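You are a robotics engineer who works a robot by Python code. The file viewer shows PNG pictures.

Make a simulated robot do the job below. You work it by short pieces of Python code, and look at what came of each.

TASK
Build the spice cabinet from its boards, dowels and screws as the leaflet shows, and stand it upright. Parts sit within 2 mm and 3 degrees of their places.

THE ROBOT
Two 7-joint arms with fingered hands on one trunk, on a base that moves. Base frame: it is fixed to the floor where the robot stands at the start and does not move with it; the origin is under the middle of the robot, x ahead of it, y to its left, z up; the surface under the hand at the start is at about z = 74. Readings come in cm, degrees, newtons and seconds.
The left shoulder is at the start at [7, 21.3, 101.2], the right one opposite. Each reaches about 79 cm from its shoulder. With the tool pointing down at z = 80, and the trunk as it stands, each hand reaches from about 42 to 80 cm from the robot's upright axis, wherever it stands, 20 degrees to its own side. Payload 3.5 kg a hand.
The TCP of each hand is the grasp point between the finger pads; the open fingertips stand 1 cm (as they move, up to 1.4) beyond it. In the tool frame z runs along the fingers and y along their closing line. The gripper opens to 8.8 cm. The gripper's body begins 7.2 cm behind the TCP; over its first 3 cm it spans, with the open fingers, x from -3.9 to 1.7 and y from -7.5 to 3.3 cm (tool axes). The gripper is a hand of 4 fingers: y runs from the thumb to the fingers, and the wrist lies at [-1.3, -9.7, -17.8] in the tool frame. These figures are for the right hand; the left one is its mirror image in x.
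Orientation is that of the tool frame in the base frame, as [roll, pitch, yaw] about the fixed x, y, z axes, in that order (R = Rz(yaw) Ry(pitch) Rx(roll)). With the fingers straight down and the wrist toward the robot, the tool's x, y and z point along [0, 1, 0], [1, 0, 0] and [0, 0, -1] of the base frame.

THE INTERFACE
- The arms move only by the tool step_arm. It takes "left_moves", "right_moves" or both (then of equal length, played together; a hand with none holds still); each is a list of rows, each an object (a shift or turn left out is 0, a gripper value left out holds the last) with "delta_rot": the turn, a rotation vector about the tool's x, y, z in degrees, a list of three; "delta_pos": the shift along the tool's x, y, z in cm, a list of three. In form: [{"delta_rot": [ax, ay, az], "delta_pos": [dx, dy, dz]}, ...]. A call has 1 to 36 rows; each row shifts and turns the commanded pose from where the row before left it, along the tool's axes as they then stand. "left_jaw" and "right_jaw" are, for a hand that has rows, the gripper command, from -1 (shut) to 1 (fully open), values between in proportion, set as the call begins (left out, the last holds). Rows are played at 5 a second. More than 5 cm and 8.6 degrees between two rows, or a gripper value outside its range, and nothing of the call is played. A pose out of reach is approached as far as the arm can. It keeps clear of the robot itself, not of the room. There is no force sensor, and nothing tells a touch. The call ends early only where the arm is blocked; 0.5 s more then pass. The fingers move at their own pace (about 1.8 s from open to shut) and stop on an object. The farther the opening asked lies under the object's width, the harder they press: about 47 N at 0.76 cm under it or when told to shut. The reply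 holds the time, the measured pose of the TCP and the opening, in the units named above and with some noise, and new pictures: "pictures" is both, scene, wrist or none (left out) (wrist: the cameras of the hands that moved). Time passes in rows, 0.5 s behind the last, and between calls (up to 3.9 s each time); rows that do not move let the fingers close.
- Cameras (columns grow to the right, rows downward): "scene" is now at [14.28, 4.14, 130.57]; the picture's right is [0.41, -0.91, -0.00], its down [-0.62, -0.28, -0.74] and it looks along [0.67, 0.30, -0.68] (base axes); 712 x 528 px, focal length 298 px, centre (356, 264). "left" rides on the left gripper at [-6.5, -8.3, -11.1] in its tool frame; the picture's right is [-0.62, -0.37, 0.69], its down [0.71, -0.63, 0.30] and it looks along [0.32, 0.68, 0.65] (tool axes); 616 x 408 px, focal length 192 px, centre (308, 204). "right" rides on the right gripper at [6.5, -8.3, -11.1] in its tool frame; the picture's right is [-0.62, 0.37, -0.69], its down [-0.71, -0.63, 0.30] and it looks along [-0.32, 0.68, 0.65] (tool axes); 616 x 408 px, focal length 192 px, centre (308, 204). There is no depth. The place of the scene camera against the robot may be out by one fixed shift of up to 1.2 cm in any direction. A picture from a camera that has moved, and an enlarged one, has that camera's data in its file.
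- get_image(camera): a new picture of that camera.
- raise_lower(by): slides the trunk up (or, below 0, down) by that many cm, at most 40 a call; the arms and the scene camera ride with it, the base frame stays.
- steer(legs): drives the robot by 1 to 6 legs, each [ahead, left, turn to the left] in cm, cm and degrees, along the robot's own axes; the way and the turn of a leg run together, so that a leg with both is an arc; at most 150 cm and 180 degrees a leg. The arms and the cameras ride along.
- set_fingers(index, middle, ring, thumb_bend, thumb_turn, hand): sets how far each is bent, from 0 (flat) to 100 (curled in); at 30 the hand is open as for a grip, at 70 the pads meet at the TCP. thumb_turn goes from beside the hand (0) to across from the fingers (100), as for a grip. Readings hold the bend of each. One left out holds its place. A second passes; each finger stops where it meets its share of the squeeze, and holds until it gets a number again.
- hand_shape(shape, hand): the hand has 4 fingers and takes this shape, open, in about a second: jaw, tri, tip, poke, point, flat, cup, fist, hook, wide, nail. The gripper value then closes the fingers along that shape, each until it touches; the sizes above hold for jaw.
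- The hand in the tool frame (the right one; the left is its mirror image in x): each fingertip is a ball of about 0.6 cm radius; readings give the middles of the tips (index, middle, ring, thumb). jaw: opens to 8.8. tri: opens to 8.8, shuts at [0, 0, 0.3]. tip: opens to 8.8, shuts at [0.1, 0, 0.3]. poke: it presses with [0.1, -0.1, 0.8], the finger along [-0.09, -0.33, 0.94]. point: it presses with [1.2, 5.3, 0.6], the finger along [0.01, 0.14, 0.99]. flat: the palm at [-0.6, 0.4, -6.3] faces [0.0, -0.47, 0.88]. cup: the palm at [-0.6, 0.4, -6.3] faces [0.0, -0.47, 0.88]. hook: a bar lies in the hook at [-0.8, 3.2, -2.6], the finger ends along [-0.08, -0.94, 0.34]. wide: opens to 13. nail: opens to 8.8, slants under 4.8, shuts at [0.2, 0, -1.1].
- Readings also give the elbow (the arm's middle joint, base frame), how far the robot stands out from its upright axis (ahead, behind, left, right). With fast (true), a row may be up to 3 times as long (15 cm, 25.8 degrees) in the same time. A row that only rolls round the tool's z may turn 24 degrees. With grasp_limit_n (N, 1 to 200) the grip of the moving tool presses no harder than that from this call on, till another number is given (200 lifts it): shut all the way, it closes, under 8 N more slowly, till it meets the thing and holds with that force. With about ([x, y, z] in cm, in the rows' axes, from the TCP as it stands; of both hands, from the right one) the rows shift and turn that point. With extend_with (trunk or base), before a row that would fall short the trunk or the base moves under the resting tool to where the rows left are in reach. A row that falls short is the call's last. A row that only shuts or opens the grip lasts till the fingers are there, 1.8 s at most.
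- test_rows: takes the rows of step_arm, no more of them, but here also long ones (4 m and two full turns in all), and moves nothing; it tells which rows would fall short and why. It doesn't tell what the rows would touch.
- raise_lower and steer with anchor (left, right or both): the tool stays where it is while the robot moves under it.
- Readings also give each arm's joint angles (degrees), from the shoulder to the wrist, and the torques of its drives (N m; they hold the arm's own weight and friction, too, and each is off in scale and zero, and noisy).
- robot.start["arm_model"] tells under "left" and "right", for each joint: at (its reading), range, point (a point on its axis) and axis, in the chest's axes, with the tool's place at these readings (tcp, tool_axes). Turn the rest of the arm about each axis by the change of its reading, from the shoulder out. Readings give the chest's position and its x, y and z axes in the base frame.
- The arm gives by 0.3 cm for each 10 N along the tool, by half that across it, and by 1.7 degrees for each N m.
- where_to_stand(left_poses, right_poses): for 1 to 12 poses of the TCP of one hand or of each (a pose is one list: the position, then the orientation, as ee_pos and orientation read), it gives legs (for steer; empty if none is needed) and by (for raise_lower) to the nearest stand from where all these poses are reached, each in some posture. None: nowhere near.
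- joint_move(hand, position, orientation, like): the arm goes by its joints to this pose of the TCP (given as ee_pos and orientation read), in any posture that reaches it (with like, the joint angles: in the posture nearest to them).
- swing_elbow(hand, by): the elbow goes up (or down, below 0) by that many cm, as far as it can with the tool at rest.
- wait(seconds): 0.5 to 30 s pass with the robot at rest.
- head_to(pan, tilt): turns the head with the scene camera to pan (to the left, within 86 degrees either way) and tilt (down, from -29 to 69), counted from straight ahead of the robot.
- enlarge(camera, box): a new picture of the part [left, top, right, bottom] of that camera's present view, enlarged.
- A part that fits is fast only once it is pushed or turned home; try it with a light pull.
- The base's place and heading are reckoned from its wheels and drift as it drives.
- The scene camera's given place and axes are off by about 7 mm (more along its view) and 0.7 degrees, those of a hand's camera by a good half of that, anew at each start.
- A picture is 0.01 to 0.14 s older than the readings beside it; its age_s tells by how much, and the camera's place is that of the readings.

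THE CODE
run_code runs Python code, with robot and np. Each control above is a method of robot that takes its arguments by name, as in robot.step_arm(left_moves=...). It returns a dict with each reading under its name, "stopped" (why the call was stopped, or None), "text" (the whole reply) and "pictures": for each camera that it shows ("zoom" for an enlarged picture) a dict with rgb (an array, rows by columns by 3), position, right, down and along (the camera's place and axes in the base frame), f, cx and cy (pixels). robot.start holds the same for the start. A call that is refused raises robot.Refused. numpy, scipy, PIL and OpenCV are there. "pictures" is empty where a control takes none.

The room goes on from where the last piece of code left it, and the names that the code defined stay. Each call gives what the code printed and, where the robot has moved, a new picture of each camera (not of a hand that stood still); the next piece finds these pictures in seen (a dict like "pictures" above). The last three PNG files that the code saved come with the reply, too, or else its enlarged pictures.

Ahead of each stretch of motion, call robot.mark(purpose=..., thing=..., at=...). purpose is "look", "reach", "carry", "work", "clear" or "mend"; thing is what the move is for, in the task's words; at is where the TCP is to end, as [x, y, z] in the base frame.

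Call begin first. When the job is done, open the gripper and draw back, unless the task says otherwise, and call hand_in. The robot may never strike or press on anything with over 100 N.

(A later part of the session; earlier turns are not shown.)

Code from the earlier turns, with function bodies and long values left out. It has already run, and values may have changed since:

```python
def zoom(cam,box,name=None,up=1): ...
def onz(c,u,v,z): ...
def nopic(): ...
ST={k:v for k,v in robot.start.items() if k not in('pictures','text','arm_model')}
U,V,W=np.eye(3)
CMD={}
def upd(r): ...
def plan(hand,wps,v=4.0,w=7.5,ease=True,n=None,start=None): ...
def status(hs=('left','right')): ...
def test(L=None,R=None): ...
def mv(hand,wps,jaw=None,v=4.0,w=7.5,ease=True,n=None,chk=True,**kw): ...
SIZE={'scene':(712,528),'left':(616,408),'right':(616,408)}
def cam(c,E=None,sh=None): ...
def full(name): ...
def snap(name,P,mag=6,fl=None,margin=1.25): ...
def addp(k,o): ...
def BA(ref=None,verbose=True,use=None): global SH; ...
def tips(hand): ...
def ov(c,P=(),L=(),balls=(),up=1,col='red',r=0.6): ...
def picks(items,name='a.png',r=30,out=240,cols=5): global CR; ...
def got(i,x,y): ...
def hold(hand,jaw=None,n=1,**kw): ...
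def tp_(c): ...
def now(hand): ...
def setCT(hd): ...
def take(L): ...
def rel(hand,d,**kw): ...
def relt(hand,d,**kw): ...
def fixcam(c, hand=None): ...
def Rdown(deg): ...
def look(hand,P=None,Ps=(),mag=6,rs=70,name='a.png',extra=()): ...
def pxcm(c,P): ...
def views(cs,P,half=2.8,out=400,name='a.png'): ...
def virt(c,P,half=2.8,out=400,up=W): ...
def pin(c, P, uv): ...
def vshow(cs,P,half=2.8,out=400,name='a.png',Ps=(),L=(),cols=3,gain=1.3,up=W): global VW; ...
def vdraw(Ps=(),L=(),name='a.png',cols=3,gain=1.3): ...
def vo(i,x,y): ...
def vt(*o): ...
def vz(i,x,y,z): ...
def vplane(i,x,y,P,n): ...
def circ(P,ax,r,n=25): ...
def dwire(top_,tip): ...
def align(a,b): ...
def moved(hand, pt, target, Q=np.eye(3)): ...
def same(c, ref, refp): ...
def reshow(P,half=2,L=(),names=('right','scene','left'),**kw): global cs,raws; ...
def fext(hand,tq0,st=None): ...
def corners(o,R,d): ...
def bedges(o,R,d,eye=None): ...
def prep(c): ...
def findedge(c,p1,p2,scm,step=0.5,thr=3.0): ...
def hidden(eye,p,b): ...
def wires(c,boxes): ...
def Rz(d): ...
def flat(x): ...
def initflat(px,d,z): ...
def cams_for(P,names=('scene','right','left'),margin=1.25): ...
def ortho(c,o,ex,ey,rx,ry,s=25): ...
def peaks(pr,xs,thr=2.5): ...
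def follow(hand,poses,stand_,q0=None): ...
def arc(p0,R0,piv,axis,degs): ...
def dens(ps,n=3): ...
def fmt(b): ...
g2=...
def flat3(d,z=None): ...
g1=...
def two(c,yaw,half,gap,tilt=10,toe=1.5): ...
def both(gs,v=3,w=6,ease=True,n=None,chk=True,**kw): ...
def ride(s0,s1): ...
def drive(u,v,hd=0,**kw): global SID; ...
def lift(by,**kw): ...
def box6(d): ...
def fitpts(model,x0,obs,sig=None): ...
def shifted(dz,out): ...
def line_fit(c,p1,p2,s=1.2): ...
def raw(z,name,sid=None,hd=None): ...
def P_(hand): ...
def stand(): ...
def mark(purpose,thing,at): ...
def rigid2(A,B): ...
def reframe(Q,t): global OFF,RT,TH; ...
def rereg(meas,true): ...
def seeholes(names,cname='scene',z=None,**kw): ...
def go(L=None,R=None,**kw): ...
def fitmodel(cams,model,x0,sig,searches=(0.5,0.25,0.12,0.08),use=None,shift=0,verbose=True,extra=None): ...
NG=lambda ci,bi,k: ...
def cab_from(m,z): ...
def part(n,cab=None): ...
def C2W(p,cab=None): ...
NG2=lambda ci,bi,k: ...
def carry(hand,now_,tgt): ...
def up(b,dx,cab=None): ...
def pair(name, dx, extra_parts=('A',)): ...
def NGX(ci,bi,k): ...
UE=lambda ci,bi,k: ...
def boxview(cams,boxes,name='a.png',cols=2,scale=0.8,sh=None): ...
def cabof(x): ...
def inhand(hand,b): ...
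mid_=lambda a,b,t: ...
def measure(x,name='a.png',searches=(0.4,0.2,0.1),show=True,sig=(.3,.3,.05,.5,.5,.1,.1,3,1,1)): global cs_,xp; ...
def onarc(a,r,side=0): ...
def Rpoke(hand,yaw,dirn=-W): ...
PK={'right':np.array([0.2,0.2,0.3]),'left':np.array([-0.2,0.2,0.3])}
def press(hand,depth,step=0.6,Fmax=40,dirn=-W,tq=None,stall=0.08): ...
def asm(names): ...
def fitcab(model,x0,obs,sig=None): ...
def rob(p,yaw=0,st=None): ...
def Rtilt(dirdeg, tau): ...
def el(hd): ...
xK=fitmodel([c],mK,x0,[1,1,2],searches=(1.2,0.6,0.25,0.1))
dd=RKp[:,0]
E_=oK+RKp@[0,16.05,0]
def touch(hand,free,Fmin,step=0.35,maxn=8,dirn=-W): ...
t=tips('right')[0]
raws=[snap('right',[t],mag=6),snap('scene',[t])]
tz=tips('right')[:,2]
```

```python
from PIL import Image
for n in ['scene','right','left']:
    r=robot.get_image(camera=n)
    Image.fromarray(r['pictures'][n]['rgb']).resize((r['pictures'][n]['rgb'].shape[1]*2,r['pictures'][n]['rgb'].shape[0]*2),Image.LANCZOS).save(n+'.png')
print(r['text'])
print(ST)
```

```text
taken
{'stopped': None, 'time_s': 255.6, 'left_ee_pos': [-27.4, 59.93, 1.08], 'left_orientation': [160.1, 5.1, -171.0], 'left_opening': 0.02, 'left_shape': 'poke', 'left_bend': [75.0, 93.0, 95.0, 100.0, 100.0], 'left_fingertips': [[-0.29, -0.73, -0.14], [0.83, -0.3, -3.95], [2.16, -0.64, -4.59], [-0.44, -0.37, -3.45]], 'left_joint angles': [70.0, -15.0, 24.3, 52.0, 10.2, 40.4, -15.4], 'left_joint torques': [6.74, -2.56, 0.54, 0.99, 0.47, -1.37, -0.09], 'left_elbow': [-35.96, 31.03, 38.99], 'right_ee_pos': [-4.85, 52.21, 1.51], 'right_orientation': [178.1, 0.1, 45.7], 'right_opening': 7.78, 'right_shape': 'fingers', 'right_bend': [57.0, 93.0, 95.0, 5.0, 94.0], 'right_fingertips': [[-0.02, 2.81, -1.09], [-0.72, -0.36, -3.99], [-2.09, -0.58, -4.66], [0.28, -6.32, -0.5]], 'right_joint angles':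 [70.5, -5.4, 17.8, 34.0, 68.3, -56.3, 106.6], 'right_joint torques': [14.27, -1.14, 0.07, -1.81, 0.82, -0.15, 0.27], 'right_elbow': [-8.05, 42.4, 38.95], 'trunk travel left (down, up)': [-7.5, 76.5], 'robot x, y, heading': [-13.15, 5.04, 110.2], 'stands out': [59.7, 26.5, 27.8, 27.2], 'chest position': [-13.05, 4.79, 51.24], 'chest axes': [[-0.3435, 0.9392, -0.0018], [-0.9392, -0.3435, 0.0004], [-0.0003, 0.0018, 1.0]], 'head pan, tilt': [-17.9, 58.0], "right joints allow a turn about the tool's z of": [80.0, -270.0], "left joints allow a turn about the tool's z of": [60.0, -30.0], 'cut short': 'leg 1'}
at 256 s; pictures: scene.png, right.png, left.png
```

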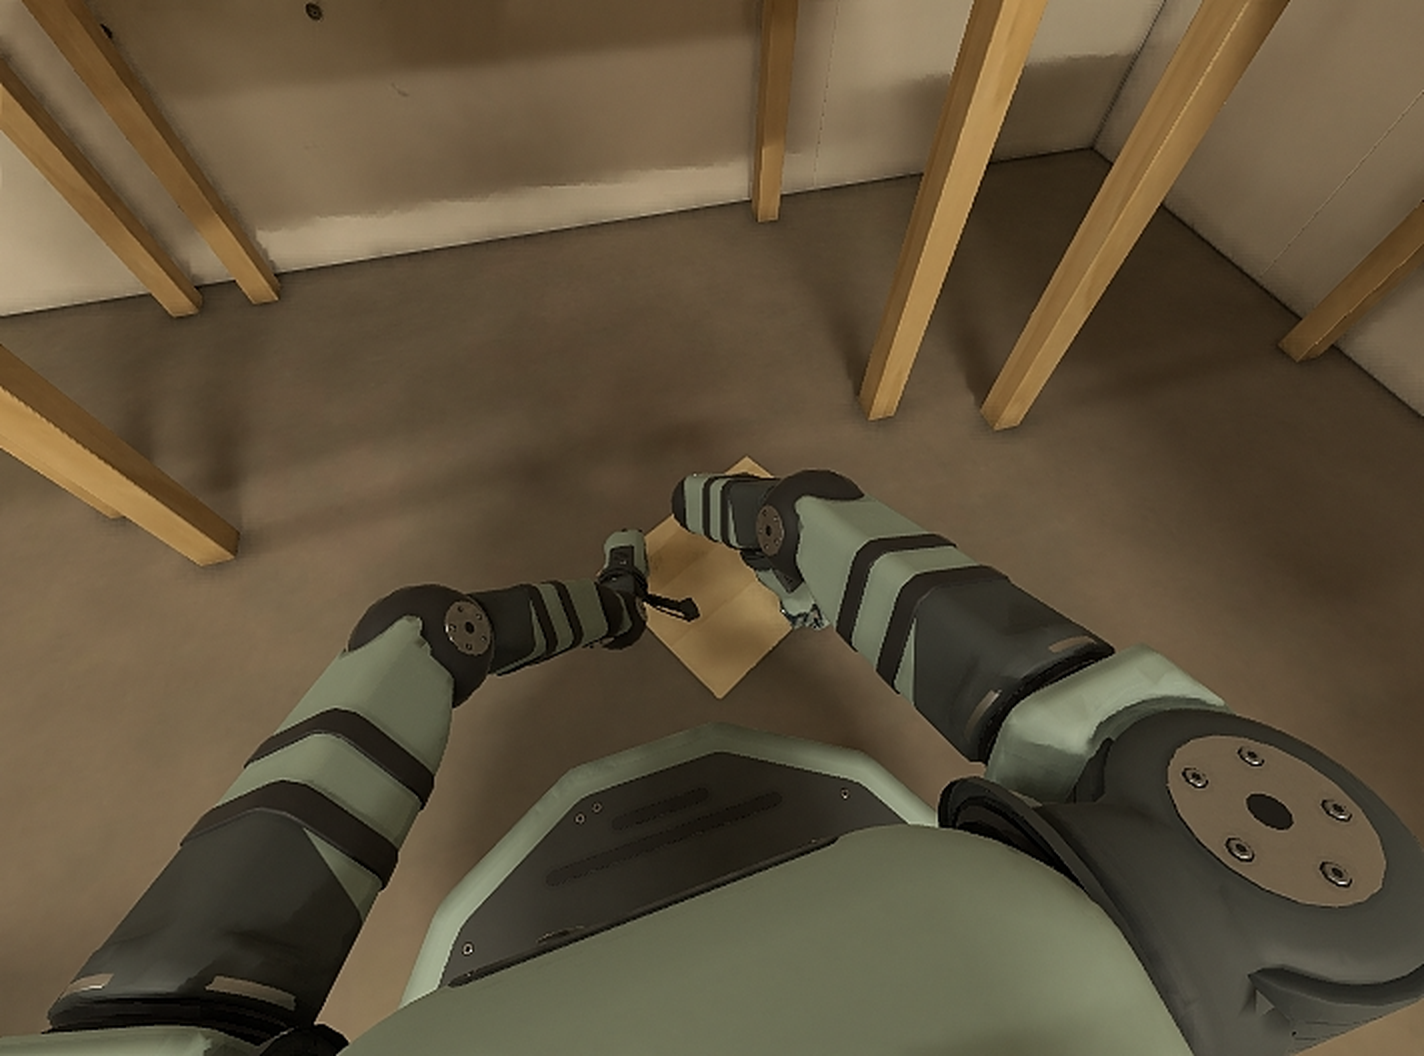

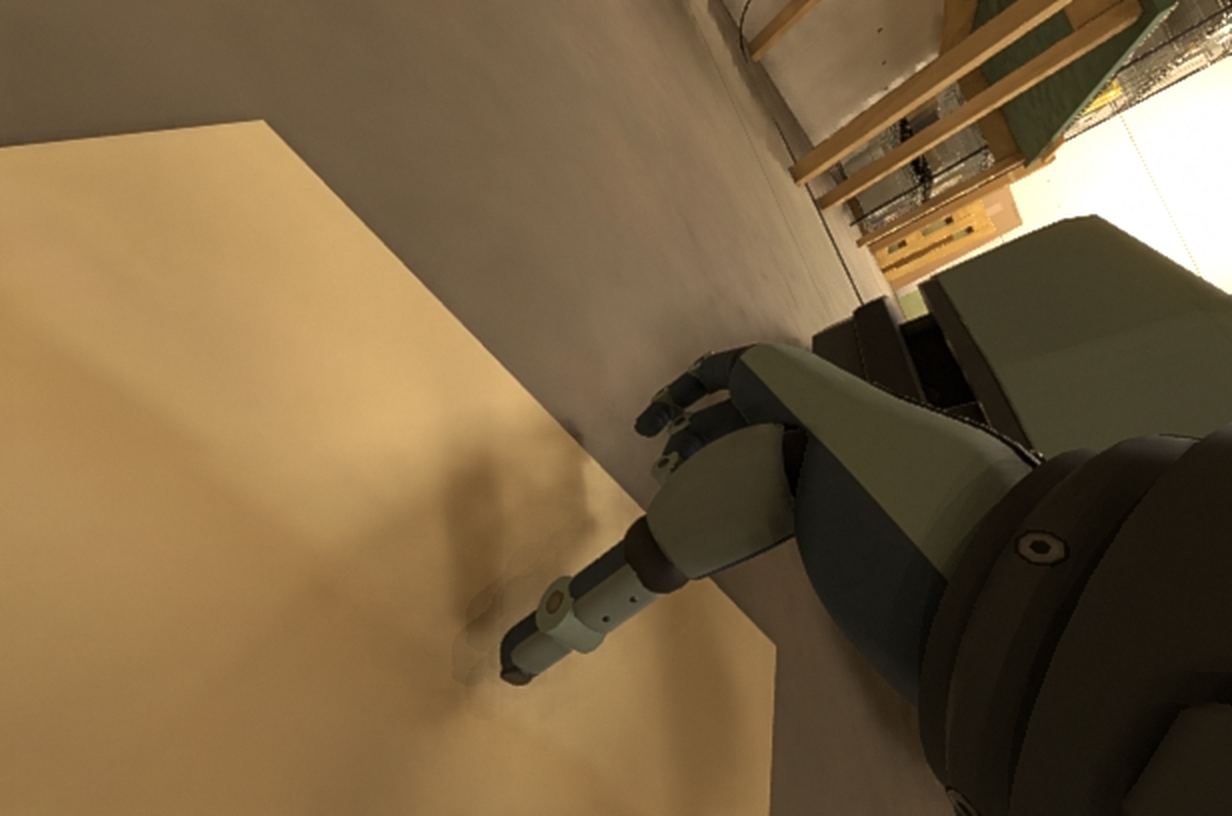

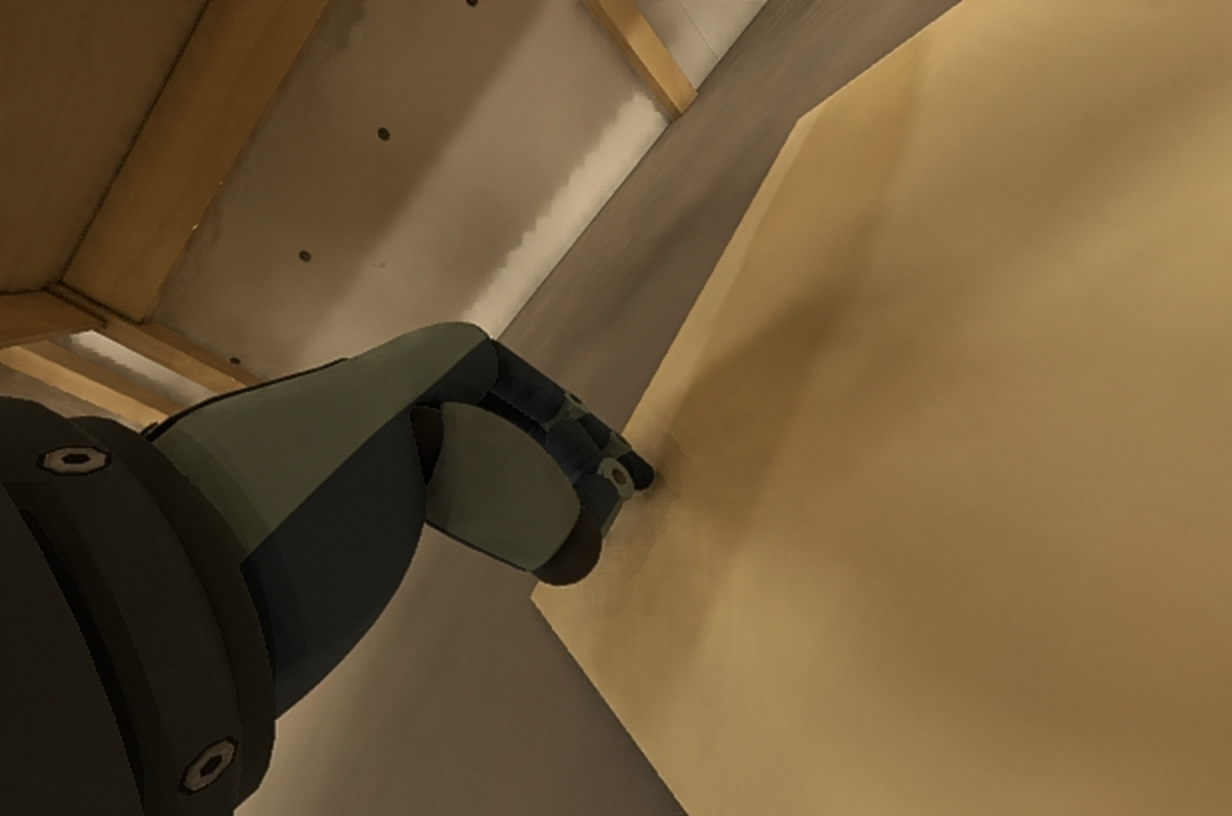

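```python
a=robot.enlarge(camera='right',box=[290,175,393,243])['pictures']['zoom']['rgb']
b=robot.enlarge(camera='right',box=[215,285,318,353])['pictures']['zoom']['rgb']
def gam(x,g=0.55): return (255*(x/255.)**g).astype(np.uint8)
im=np.vstack([gam(a),gam(b)])
Image.fromarray(im).resize((im.shape[1]*3//2,im.shape[0]*3//2),Image.LANCZOS).save('a.png')
print(a.shape); print(tips('right')); print(E_,dd,xK)
```

```text
(408, 616, 3)
[[14.46 48.16  2.69]
 [12.41 50.79  5.49]
 [11.07 50.41  6.15]
 [10.76 56.48  1.8 ]]
[14.4  48.28  0.  ] [-0.44  0.9   0.  ] [  8.69  60.01 115.97]
at 256 s; pictures: a.png
```

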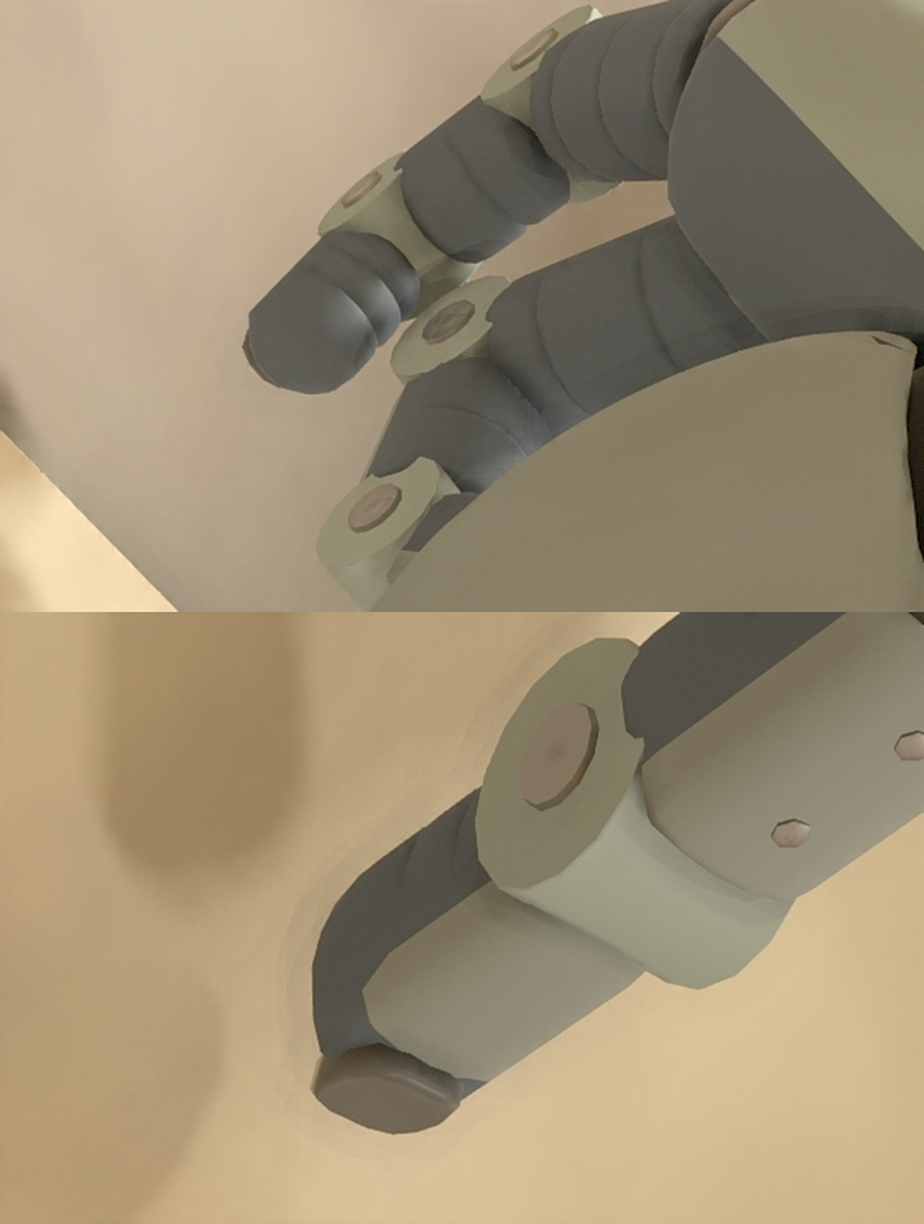

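```python
mark('mend','back panel',CMD['right'][0])
r=upd(robot.set_fingers(thumb_turn=35,hand='right'))
print(r['text'][:900]);print(ST['right_bend'],tips('right'))
```

```text
time_s: 256.5
left_ee_pos: [-27.4, 59.92, 1.06]
left_orientation: [160.2, 5.1, -171.0]
left_opening: 0.02
left_shape: poke
left_bend: [75.0, 93.0, 95.0, 100.0, 100.0]
left_fingertips: [[-0.29, -0.6, -0.05], [0.83, -0.3, -3.95], [2.16, -0.64, -4.59], [-0.44, -0.37, -3.45]]
left_joint angles: [70.0, -15.0, 24.3, 52.0, 10.2, 40.4, -15.4]
left_joint torques: [6.4, -2.8, 0.41, 0.47, 0.42, -1.28, -0.09]
left_elbow: [-35.96, 31.03, 38.99]
right_ee_pos: [-4.85, 52.21, 1.51]
right_orientation: [178.1, 0.1, 45.7]
right_opening: 8.09
right_shape: fingers
right_bend: [57.0, 93.0, 95.0, 0.0, 89.0]
right_fingertips: [[-0.02, 2.81, -1.09], [-0.72, -0.36, -3.99], [-2.09, -0.58, -4.66], [1.51, -6.76, -0.74]]
right_joint angles: [70.5, -5.5, 17.8, 34.0, 68.3, -56.3, 106.6]
right_joint torques: [14.39, -1.07, 0.13, -1.73, 0.84, -0.12, 0.26]
right_elbow: [-8.05, 42.4, 38.95]
trunk travel left (down, up): [-
[57.0, 93.0, 95.0, 0.0, 89.0] [[14.46 48.16  2.69]
 [12.41 50.79  5.49]
 [11.07 50.41  6.15]
 [11.68 57.42  2.02]]
at 257 s; pictures: scene, right
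```

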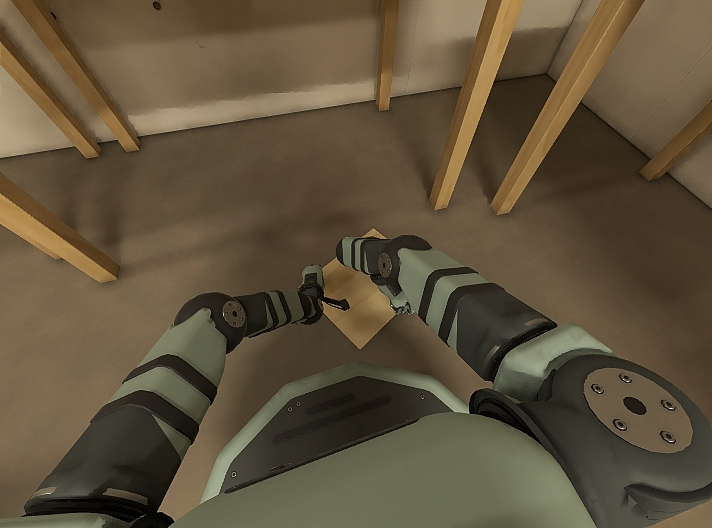

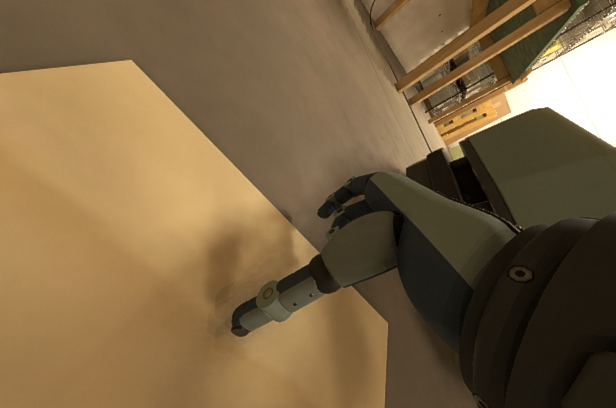

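```python
p,R=CMD['right']
R0_=Rtilt(xK[2],0)
tipT=np.array([-0.02,2.81,-1.09])
tgt=E_+dd*(-0.7)+W*2.4
mv('right',[(tgt-R0_@tipT,R0_)],grasp_limit_n=30,v=0.5)
print(ST['right_bend'],tips('right'))
```

```text
right at [13.65 50.2   1.41] dev [0.16 0.01 0.1 ] rot [0.  0.1 0. ] open 9.93 q [74, 0, 28, 42, 70, -45, 108]
[57.0, 93.0, 95.0, 0.0, 39.0] [[14.87 47.66  2.5 ]
 [12.86 50.2   5.4 ]
 [11.53 49.8   6.07]
 [17.65 58.55  5.11]]
at 258 s; pictures: scene, right
```

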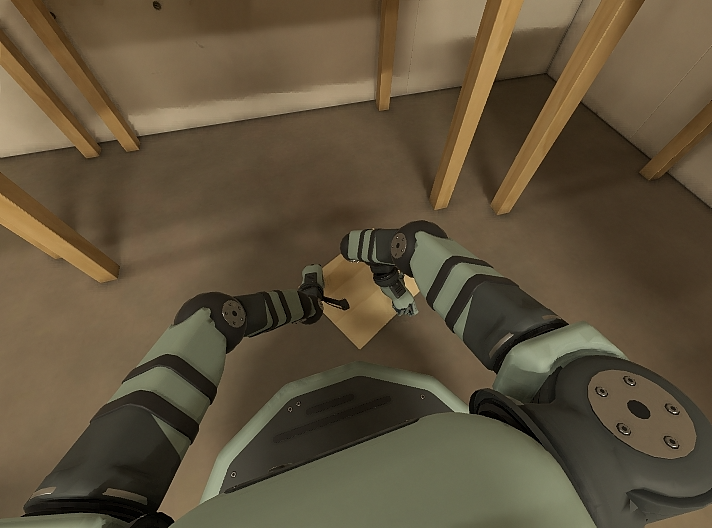

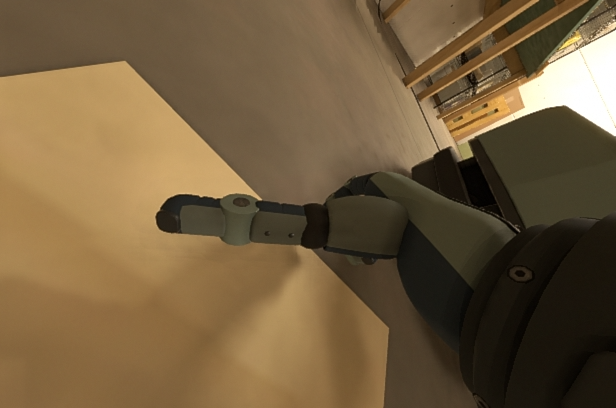

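```python
tqR=touch('right',1.3,5,step=0.25,maxn=6)
status(['right']);print(ST['right_bend'],ST['right_fingertips'])
a=robot.enlarge(camera='right',box=[250,160,404,262])['pictures']['zoom']['rgb']
Image.fromarray(gam(a)).resize((1232,816),Image.LANCZOS).save('a.png')
```

```text
right 3 F [-0.52 -2.69  8.6 ] tip [14.72 47.61  0.62]
right at [13.47 50.26 -0.62] dev [-0.02  0.07  0.37] rot [-0.1 -0.2  0. ] open 10.03 q [68, -4, 19, 33, 65, -53, 109]
[57.0, 93.0, 95.0, 0.0, 35.0] [[-0.03, 2.93, -1.23], [-0.72, -0.36, -3.99], [-2.09, -0.58, -4.66], [7.28, -5.56, -3.91]]
at 261 s; pictures: scene, right, a.png
```

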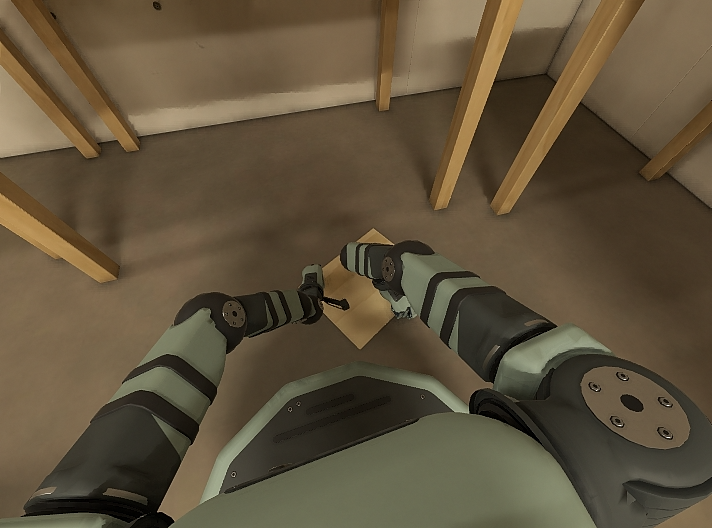

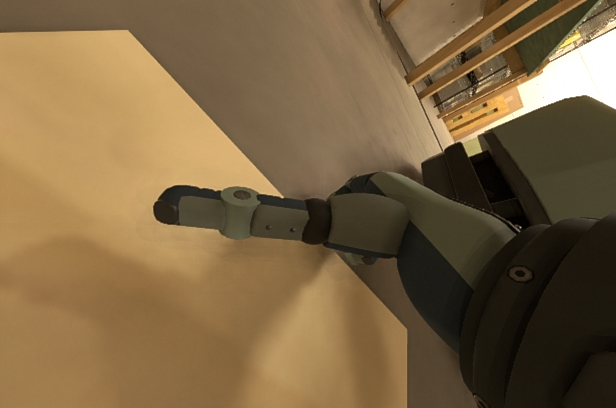

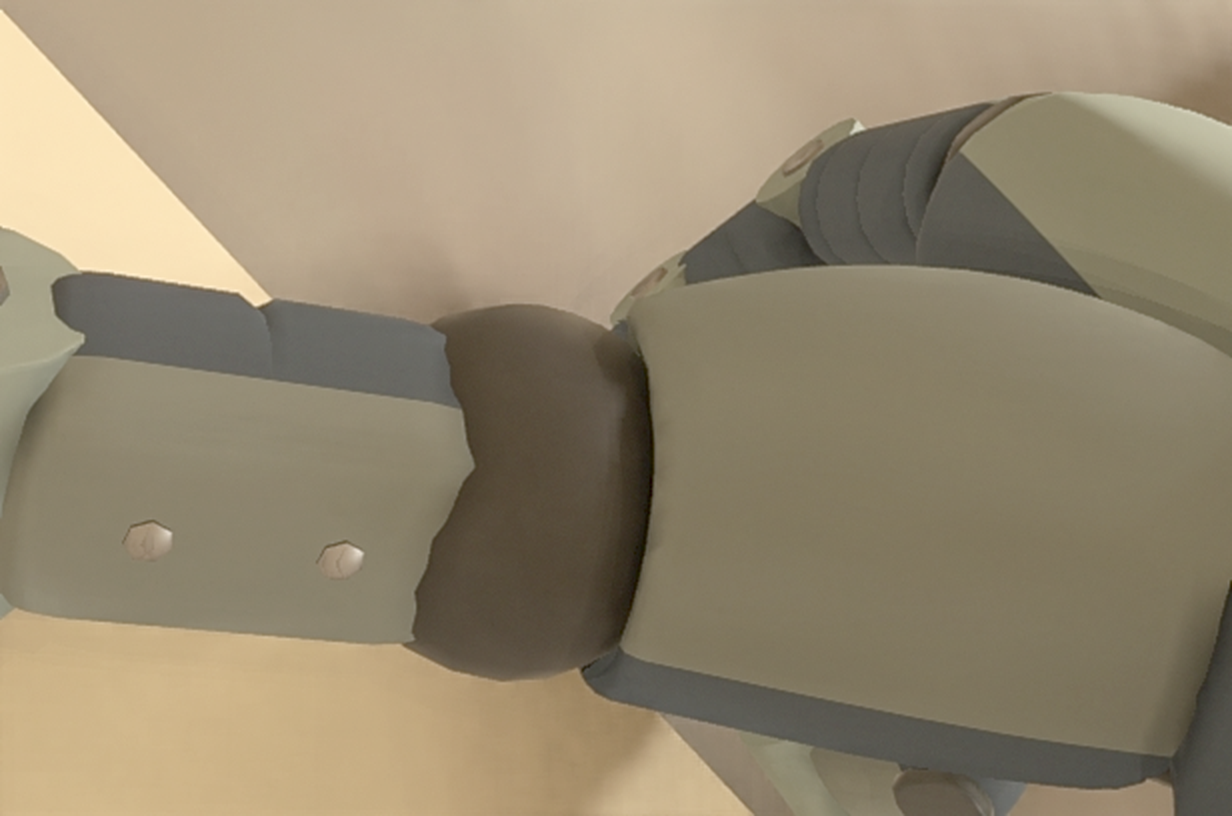

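```python
import cv2
def corner(name,guess,half=14):
    fl=full(name);g=np.array(guess,float)
    Wd,Ht=SIZE[name];w=Wd/6;hh=Ht/6
    x0=np.clip(g[0]-w/2,0,Wd-w);y0=np.clip(g[1]-hh/2,0,Ht-hh)
    z=zoom(name,[x0,y0,x0+w,y0+hh])
    return z
def logK():
    F=fext('right',tqR);t=tips('right')[0]
    print('tip s %.2f z %.2f'%((t-E_)@dd,t[2]),'Fd %.1f Fz %.1f'%(F@dd,F[2]),ST['right_fingertips'][0])
imL0=robot.get_image(camera='left')['pictures']['left']['rgb']
logK()
for i in range(6):
    rel('right',dd*0.3,n=1,quiet=True);logK()
    if fext('right',tqR)@dd<-14: break
imL1=robot.get_image(camera='left')['pictures']['left']['rgb']
d=np.abs(imL1.astype(int)-imL0.astype(int)).sum(2)
Image.fromarray(np.clip(d*3,0,255).astype(np.uint8)).save('a.png')
```

```text
tip s -0.74 z 0.62 Fd -2.2 Fz 8.6 [-0.03, 2.93, -1.23]
tip s -0.62 z 0.74 Fd -3.3 Fz 7.1 [0.01, 3.01, -1.26]
tip s -0.45 z 0.64 Fd -5.7 Fz 9.9 [0.0, 3.14, -1.2]
tip s -0.65 z 0.65 Fd -6.9 Fz 9.8 [-0.03, 3.45, -1.11]
tip s -0.45 z 0.55 Fd -7.0 Fz 9.0 [-0.03, 3.51, -1.07]
tip s -0.09 z 0.72 Fd -7.3 Fz 9.8 [-0.03, 3.51, -1.07]
tip s 0.16 z 0.61 Fd -7.4 Fz 10.5 [-0.03, 3.51, -1.07]
at 265 s; pictures: scene, right, a.png
```

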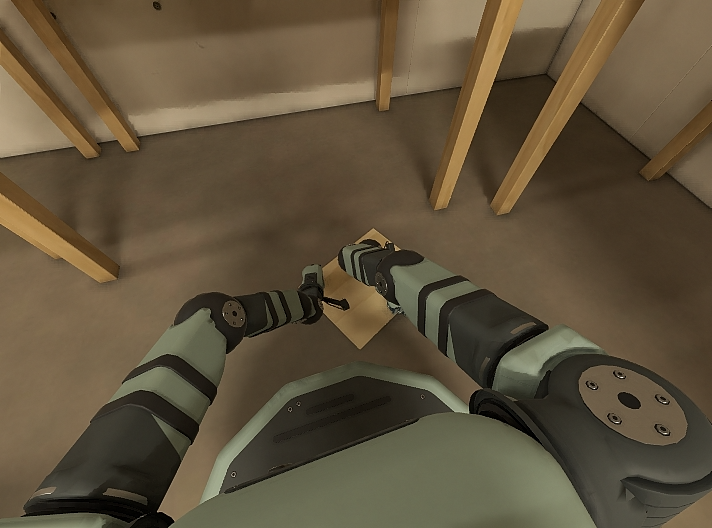

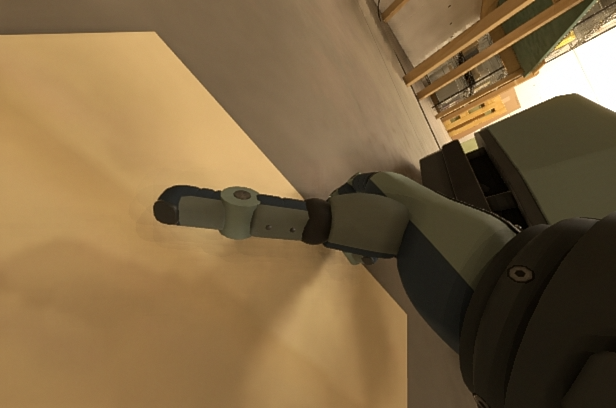

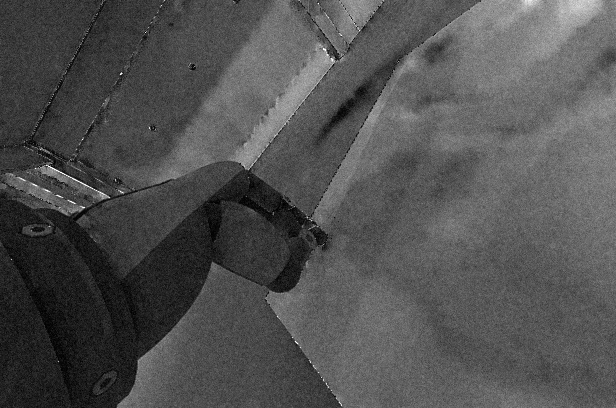

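```python
def kcorners(g1,g2,show=True):
    fl=full('right');c=cam(fl);out=[]
    rgb=robot.get_image(camera='right')['pictures']['right']['rgb']
    g=cv2.GaussianBlur(rgb.astype(np.float32)[...,0]-rgb[...,2]*0.8,(0,0),0.8)
    for q in (g1,g2):
        p=cv2.cornerSubPix(g,np.array([[q]],np.float32),(6,6),(-1,-1),(3,40,0.01))[0,0]+0.5
        P=onz(c,p[0],p[1],0.3);out.append(P);print(p,P,'s %.2f'%((P-E_)@dd))
    return out
kcorners((156,31),(407,314));print(tips('right')[0])
```

```text
Traceback (most recent call last):
  File "code108", line 9, in <module>
    kcorners((156,31),(407,314));print(tips('right')[0])
    ~~~~~~~~^^^^^^^^^^^^^^^^^^^^
  File "code108", line 6, in kcorners
    p=cv2.cornerSubPix(g,np.array([[q]],np.float32),(6,6),(-1,-1),(3,40,0.01))[0,0]+0.5
      ~~~~~~~~~~~~~~~~^^^^^^^^^^^^^^^^^^^^^^^^^^^^^^^^^^^^^^^^^^^^^^^^^^^^^^^^
cv2.error: OpenCV(4.12.0) /io/opencv/modules/imgproc/src/samplers.cpp:420: error: (-210:Unsupported format or combination of formats) Unsupported combination of input and output formats in function 'getRectSubPix'
at 265 s; pictures: none, as the robot has not moved
```

```python
def kcorners(*gs,name='right',z=0.3):
    c=cam(full(name));out=[]
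    rgb=robot.get_image(camera=name)['pictures'][name]['rgb'].astype(np.float32)
    g=cv2.GaussianBlur((rgb[...,0]-rgb[...,2]*0.8).astype(np.float32),(0,0),0.8)
    for q in gs:
        p=cv2.cornerSubPix(g,np.array([[q]],np.float32),(6,6),(-1,-1),(3,40,0.01))[0,0]+0.5
        P=onz(c,p[0],p[1],z);out.append(P);print(p,P,'s %.2f'%((P-E_)@dd))
    return out
kcorners((156,31),(407,314));print(tips('right')[0])
```

```text
[154.78  31.54] [28.02 56.66  0.3 ] s 1.57
[407.09 314.68] [-0.91 42.27  0.3 ] s 1.31
[14.31 48.42  0.61]
at 265 s; pictures: none, as the robot has not moved
```

```python
def prog(n,step=0.3,Fm=16):
    global g1,g2,g3
    for i in range(n):
        rel('right',dd*step,n=1,quiet=True);logK()
        if fext('right',tqR)@dd<-Fm: break
kcorners((400,59),(266,298),name='left')
prog(4)
kcorners((400,59),(266,298),name='left')
```

```text
[398.71  60.34] [16.63 79.91  0.3 ] s 27.46
[264.83 298.88] [-12.41  65.46   0.3 ] s 27.18
tip s 0.55 z 0.60 Fd -7.9 Fz 10.3 [-0.03, 3.51, -1.07]
tip s 0.93 z 0.79 Fd -7.6 Fz 9.9 [-0.03, 3.51, -1.07]
tip s 1.12 z 0.72 Fd -8.1 Fz 10.5 [-0.03, 3.51, -1.07]
tip s 1.24 z 0.64 Fd -9.6 Fz 10.5 [-0.11, 3.55, -1.09]
[399.32  60.1 ] [16.62 79.83  0.3 ] s 27.39
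[265.04 299.16] [-12.41  65.44   0.3 ] s 27.16
at 267 s; pictures: scene, right
```

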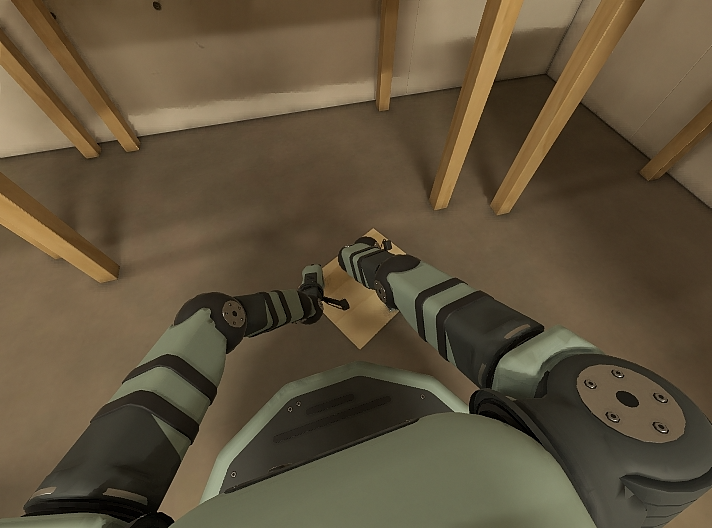

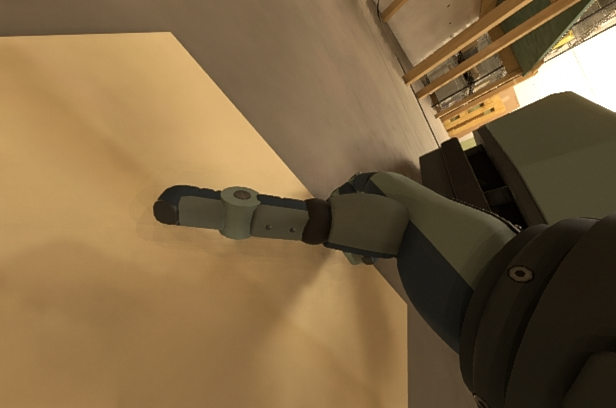

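```python
kcorners((170,32),(407,303))
prog(2,Fm=18)
kcorners((400,59),(266,298),name='left')
```

```text
[170.48  32.06] [28.12 56.62  0.3 ] s 1.49
[408.02 302.82] [-0.96 41.77  0.3 ] s 0.87
tip s 1.13 z 0.68 Fd -11.1 Fz 10.7 [-0.09, 3.81, -1.15]
tip s 1.41 z 0.80 Fd -12.5 Fz 11.1 [0.04, 4.02, -1.1]
[398.53  60.85] [16.52 79.89  0.3 ] s 27.49
[264.86 298.94] [-12.44  65.48   0.3 ] s 27.22
at 269 s; pictures: scene, right
```

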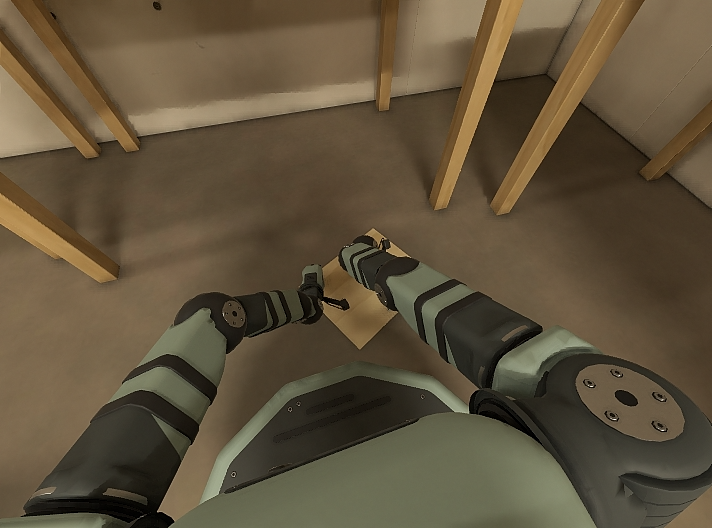

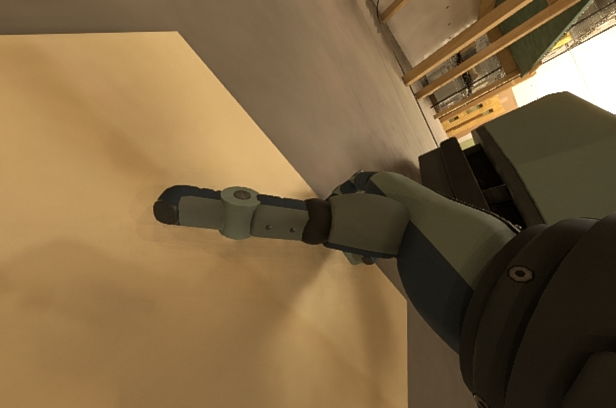

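```python
o=kcorners((177,31),(407,298));print(np.linalg.norm(o[0]-o[1]),P_('right')[0],CMD['right'][0])
a=robot.enlarge(camera='right',box=[270,160,424,310])['pictures']['zoom']['rgb']
b=robot.enlarge(camera='scene',box=[330,250,450,340])['pictures']['zoom']['rgb']
Image.fromarray(gam(a)).save('a.png');Image.fromarray(gam(b)).save('b.png')
```

```text
[177.01  31.16] [27.77 56.68  0.3 ] s 1.70
[407.39 299.1 ] [-0.91 42.01  0.3 ] s 1.06
32.20966695841532 [12.05 53.16 -0.36] [11.92 53.42 -0.99]
at 269 s; pictures: a.png, b.png
```

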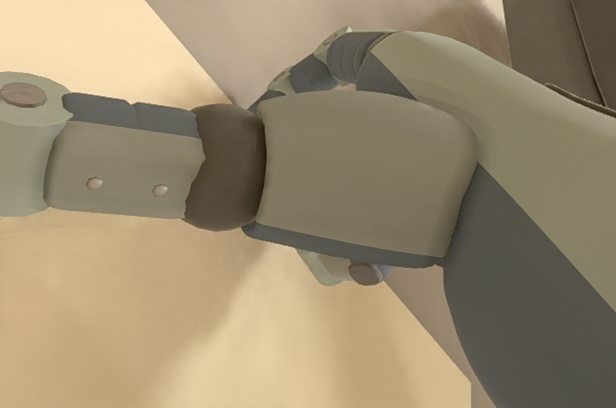

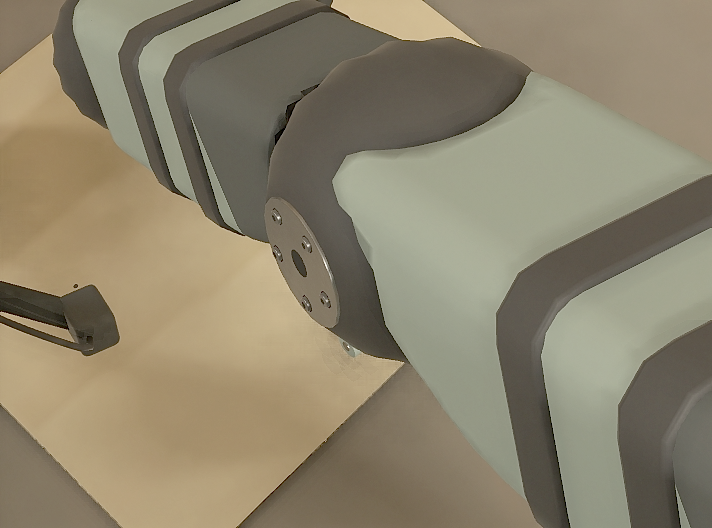

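```python
gs=[(177,31),(407,298)]
def track():
    global gs
    rgb=robot.get_image(camera='right')['pictures']['right']['rgb'].astype(np.float32)
    c=cam(full('right'))
    g=cv2.GaussianBlur((rgb[...,0]-rgb[...,2]*0.8).astype(np.float32),(0,0),0.8);out=[];ng=[]
    for q in gs:
        p=cv2.cornerSubPix(g,np.array([[q]],np.float32),(9,9),(-1,-1),(3,40,0.01))[0,0]
        ng.append(tuple(p));out.append(onz(c,p[0]+.5,p[1]+.5,0.3))
    gs=ng;print('   px',np.round(gs,1).tolist(),'len %.2f'%np.linalg.norm(out[0]-out[1]),'s',[round((o-E_)@dd,2) for o in out])
for i in range(5):
    rel('right',W*0.3,n=2,quiet=True);logK();track()
```

```text
tip s 1.41 z 0.68 Fd -8.2 Fz 4.7 [-0.08, 4.04, -1.06]
   px [[179.0, 31.399999618530273], [406.5, 298.20001220703125]] len 32.46 s [np.float64(1.74), np.float64(1.19)]
tip s 1.27 z 0.90 Fd -7.9 Fz -0.1 [-0.02, 4.16, -1.14]
   px [[178.6999969482422, 32.099998474121094], [405.6000061035156, 297.79998779296875]] len 32.85 s [np.float64(1.43), np.float64(0.71)]
tip s 1.59 z 0.80 Fd -6.9 Fz -3.4 [-0.02, 4.13, -0.95]
   px [[176.39999389648438, 34.099998474121094], [404.1000061035156, 297.0]] len 32.58 s [np.float64(1.74), np.float64(0.87)]
tip s 2.62 z 1.17 Fd -0.3 Fz -1.1 [-0.01, 3.19, -0.86]
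   px [[176.10000610351562, 37.400001525878906], [404.1000061035156, 297.0]] len 33.53 s [np.float64(1.84), np.float64(0.59)]
tip s 2.58 z 1.50 Fd -0.7 Fz -1.0 [-0.01, 3.19, -0.86]
   px [[175.0, 42.099998474121094], [409.8999938964844, 300.1000061035156]] len 35.92 s [np.float64(1.68), np.float64(-0.46)]
at 273 s; pictures: scene, right
```

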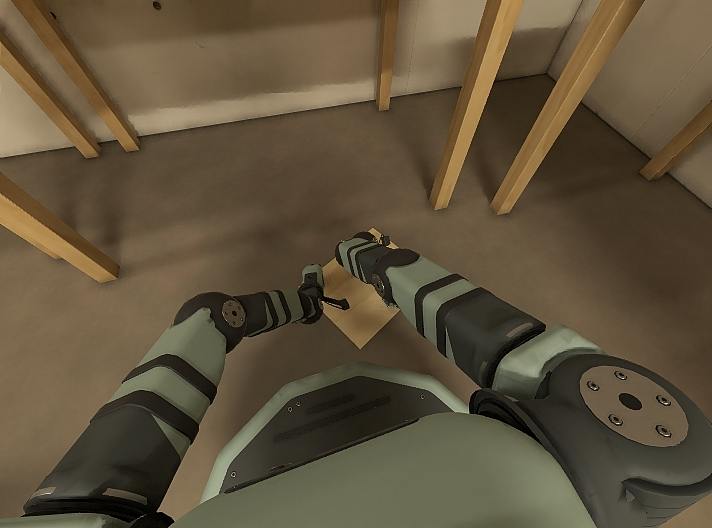

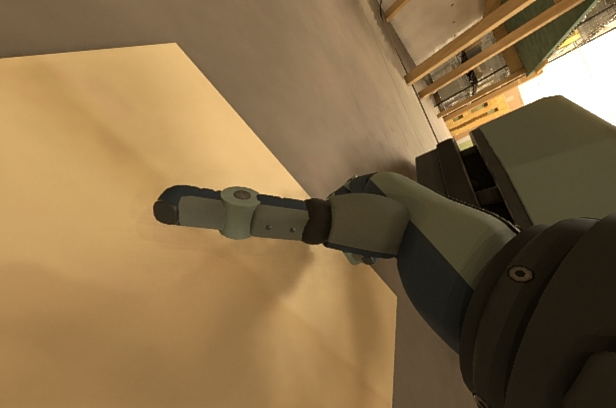

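```python
tt=np.array([dd[1],-dd[0],0])
print('left tip s,t',(tips('left')[0]-E_)@dd,(tips('left')[0]-E_)@tt,tips('left')[0],PK)
pL,RL=CMD['left']
def Lp(s,t,z): return E_+dd*s+tt*t+W*z-RL@np.array([-0.29,-0.6,-0.05])
for t in (-8,-6,-4):
    print(t);test(L=plan('left',[pL+W*2.2,Lp(28.3,t,2.0),Lp(28.3,t,-0.3)]))
tipD=np.array([0,3.9,-1.1])
def Rp(s,t,z,tau,tip=tipD):
    R=Rtilt(xK[2],tau);return (E_+dd*s+tt*t+W*z-R@tip,R)
for t in (-6,-4,-2):
    print(t);test(R=plan('right',[Rp(0,t,3,0),Rp(1.5,t,0.6,0),Rp(1.7,t,3,5),Rp(2.2,t,6,30),Rp(3.3,t,9.5,55),Rp(5,t,9,55)]))
```

```text
left tip s,t 23.40784954573039 -10.342582497879318 [-5.15 64.8   0.8 ] {'right': array([0.2, 0.2, 0.3]), 'left': array([-0.2,  0.2,  0.3])}
-8
test: left hand would fall short: row 5 (row 5: the arm would meet the robot's body; short by 0.7 cm and 0.0 degrees; the last pose is in reach with the trunk moved by -5.0 cm; with extend_with the robot looks for a place from which the rows are in reach)
-6
test: left hand would fall short: row 4, 5 (row 4: the arm is stretched; short by 1.1 cm and 0.0 degrees; the last pose is in reach with the trunk moved by -5.0 cm; with extend_with the robot looks for a place from which the rows are in reach)
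-4
test: left hand would fall short: row 3, 4, 5 (row 3: the arm would meet the robot's body; short by 1.5 cm and 0.0 degrees; no clear posture reaches the last pose from here; it does with the base 7.1 cm ahead and -7.1 to the left; with extend_with the robot looks for a place from which the rows are in reach)
-6
test: every row is in reach
-4
test: every row is in reach
-2
test: every row is in reach
at 273 s; pictures: scene
```

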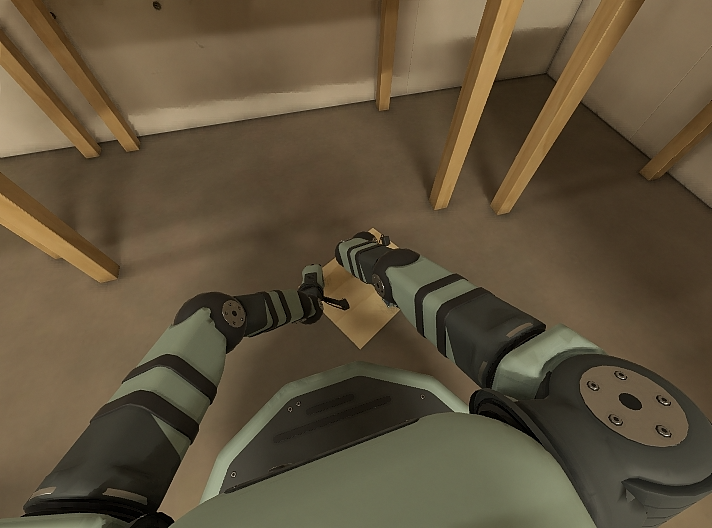

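```python
mark('mend','back panel',Lp(28.3,-5,0))
pL,RL=CMD['left']
go(L=plan('left',[pL+W*2.6+dd*1.0]),R=plan('right',[Rp(0.3,-3,3.4,0,tipT)]))
lift(-5,anchor='both')
r=upd(robot.set_fingers(middle=0,ring=0,hand='right'))
print(ST['right_bend'],ST['right_fingertips'],ST['left_fingertips'][0]);status()
def Lp(s,t,z): return E_+dd*s+tt*t+W*z-RL@np.array(PK['left'])
for t in (-6,-4):
    print(t);test(L=plan('left',[Lp(28.3,t,2.0),Lp(28.3,t,-0.5)]))
test(R=plan('right',[Rp(1.5,-3,0.6,0),Rp(1.7,-3,3,5),Rp(2.2,-3,6,30),Rp(3.3,-3,9.5,55),Rp(5,-3,9,55)]))
```

```text
left at [-5.75 66.08  2.78] dev [ 0.01 -0.07 -0.07] rot [0.  0.3 0.2] open 0.02 q [75, -14, 26, 58, 12, 41, -15]
right at [10.5  49.93  2.45] dev [0.14 0.16 0.14] rot [ 0.1  0.  -0.1] open 10.42 q [75, -2, 33, 45, 73, -42, 110]
stand [-10.6    9.13  90.29  46.28] None
[50.0, 74.0, 75.0, 0.0, 35.0] [[0.03, 3.39, -0.79], [-0.89, 1.13, -1.27], [-2.16, 0.81, -1.87], [7.27, -5.65, -3.92]] [-0.15, -0.03, 0.33]
left at [-5.77 66.1   2.79] dev [-0.01 -0.05 -0.06] rot [0.  0.3 0.2] open 0.02 q [84, -11, 31, 70, 16, 44, -13]
right at [10.37 49.68  2.56] dev [ 0.01 -0.09  0.25] rot [ 0.   0.2 -0.1] open 10.49 q [84, 4, 40, 60, 77, -37, 114]
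-6
test: every row is in reach
-4
test: every row is in reach
test: every row is in reach
at 277 s; pictures: scene, right, left
```

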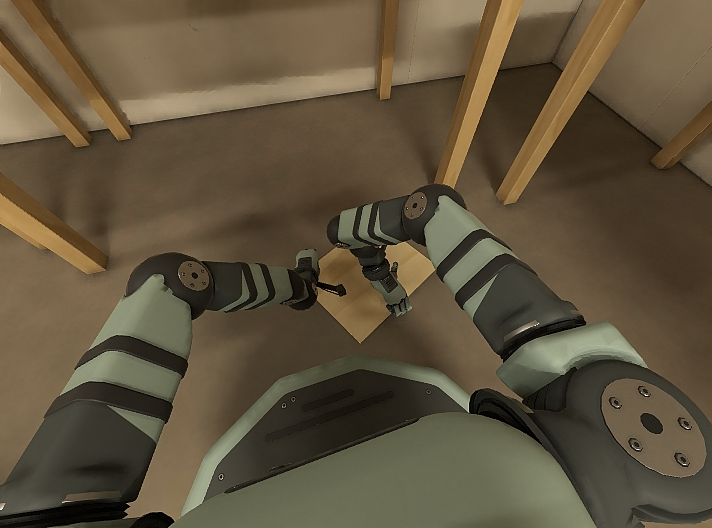

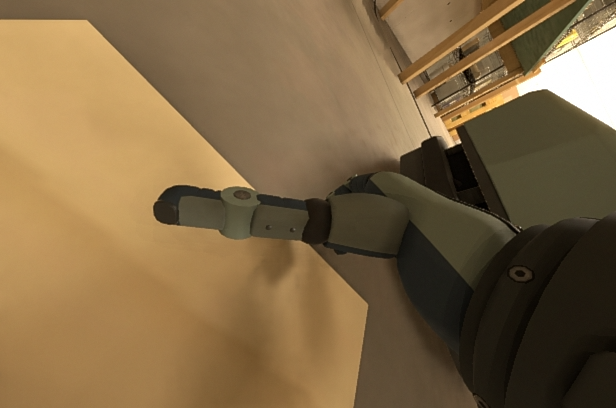

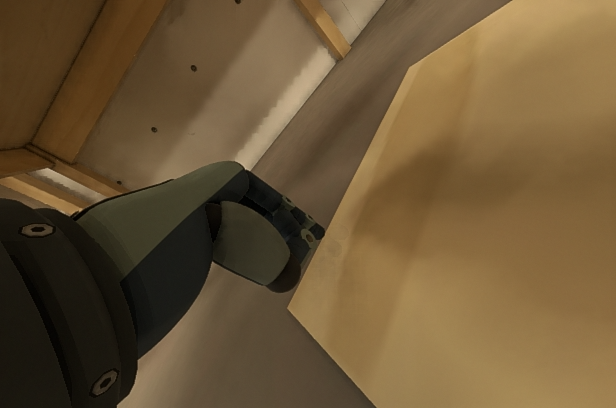

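```python
kcorners((409,67),(288,308),name='left')
mv('left',[Lp(28.3,-4,2.2),Lp(28.3,-4,1.6)],v=1.5)
print(ST['right_bend'],ST['right_fingertips'],tips('left')[0])
```

```text
[409.14  67.44] [16.55 80.34  0.3 ] s 27.88
[286.98 308.29] [-12.65  65.59   0.3 ] s 27.41
left at [-1.77 71.74  1.86] dev [0.09 0.01 0.06] rot [0.  0.3 0.1] open 0.02 q [72, -18, 32, 38, 15, 26, -22]
[52.0, 13.0, 17.0, 0.0, 35.0] [[-0.09, 3.24, -0.83], [-0.87, 7.49, -0.8], [-2.61, 6.54, -1.07], [7.27, -5.65, -3.92]] [-1.58 71.78  1.55]
at 278 s; pictures: scene, left
```

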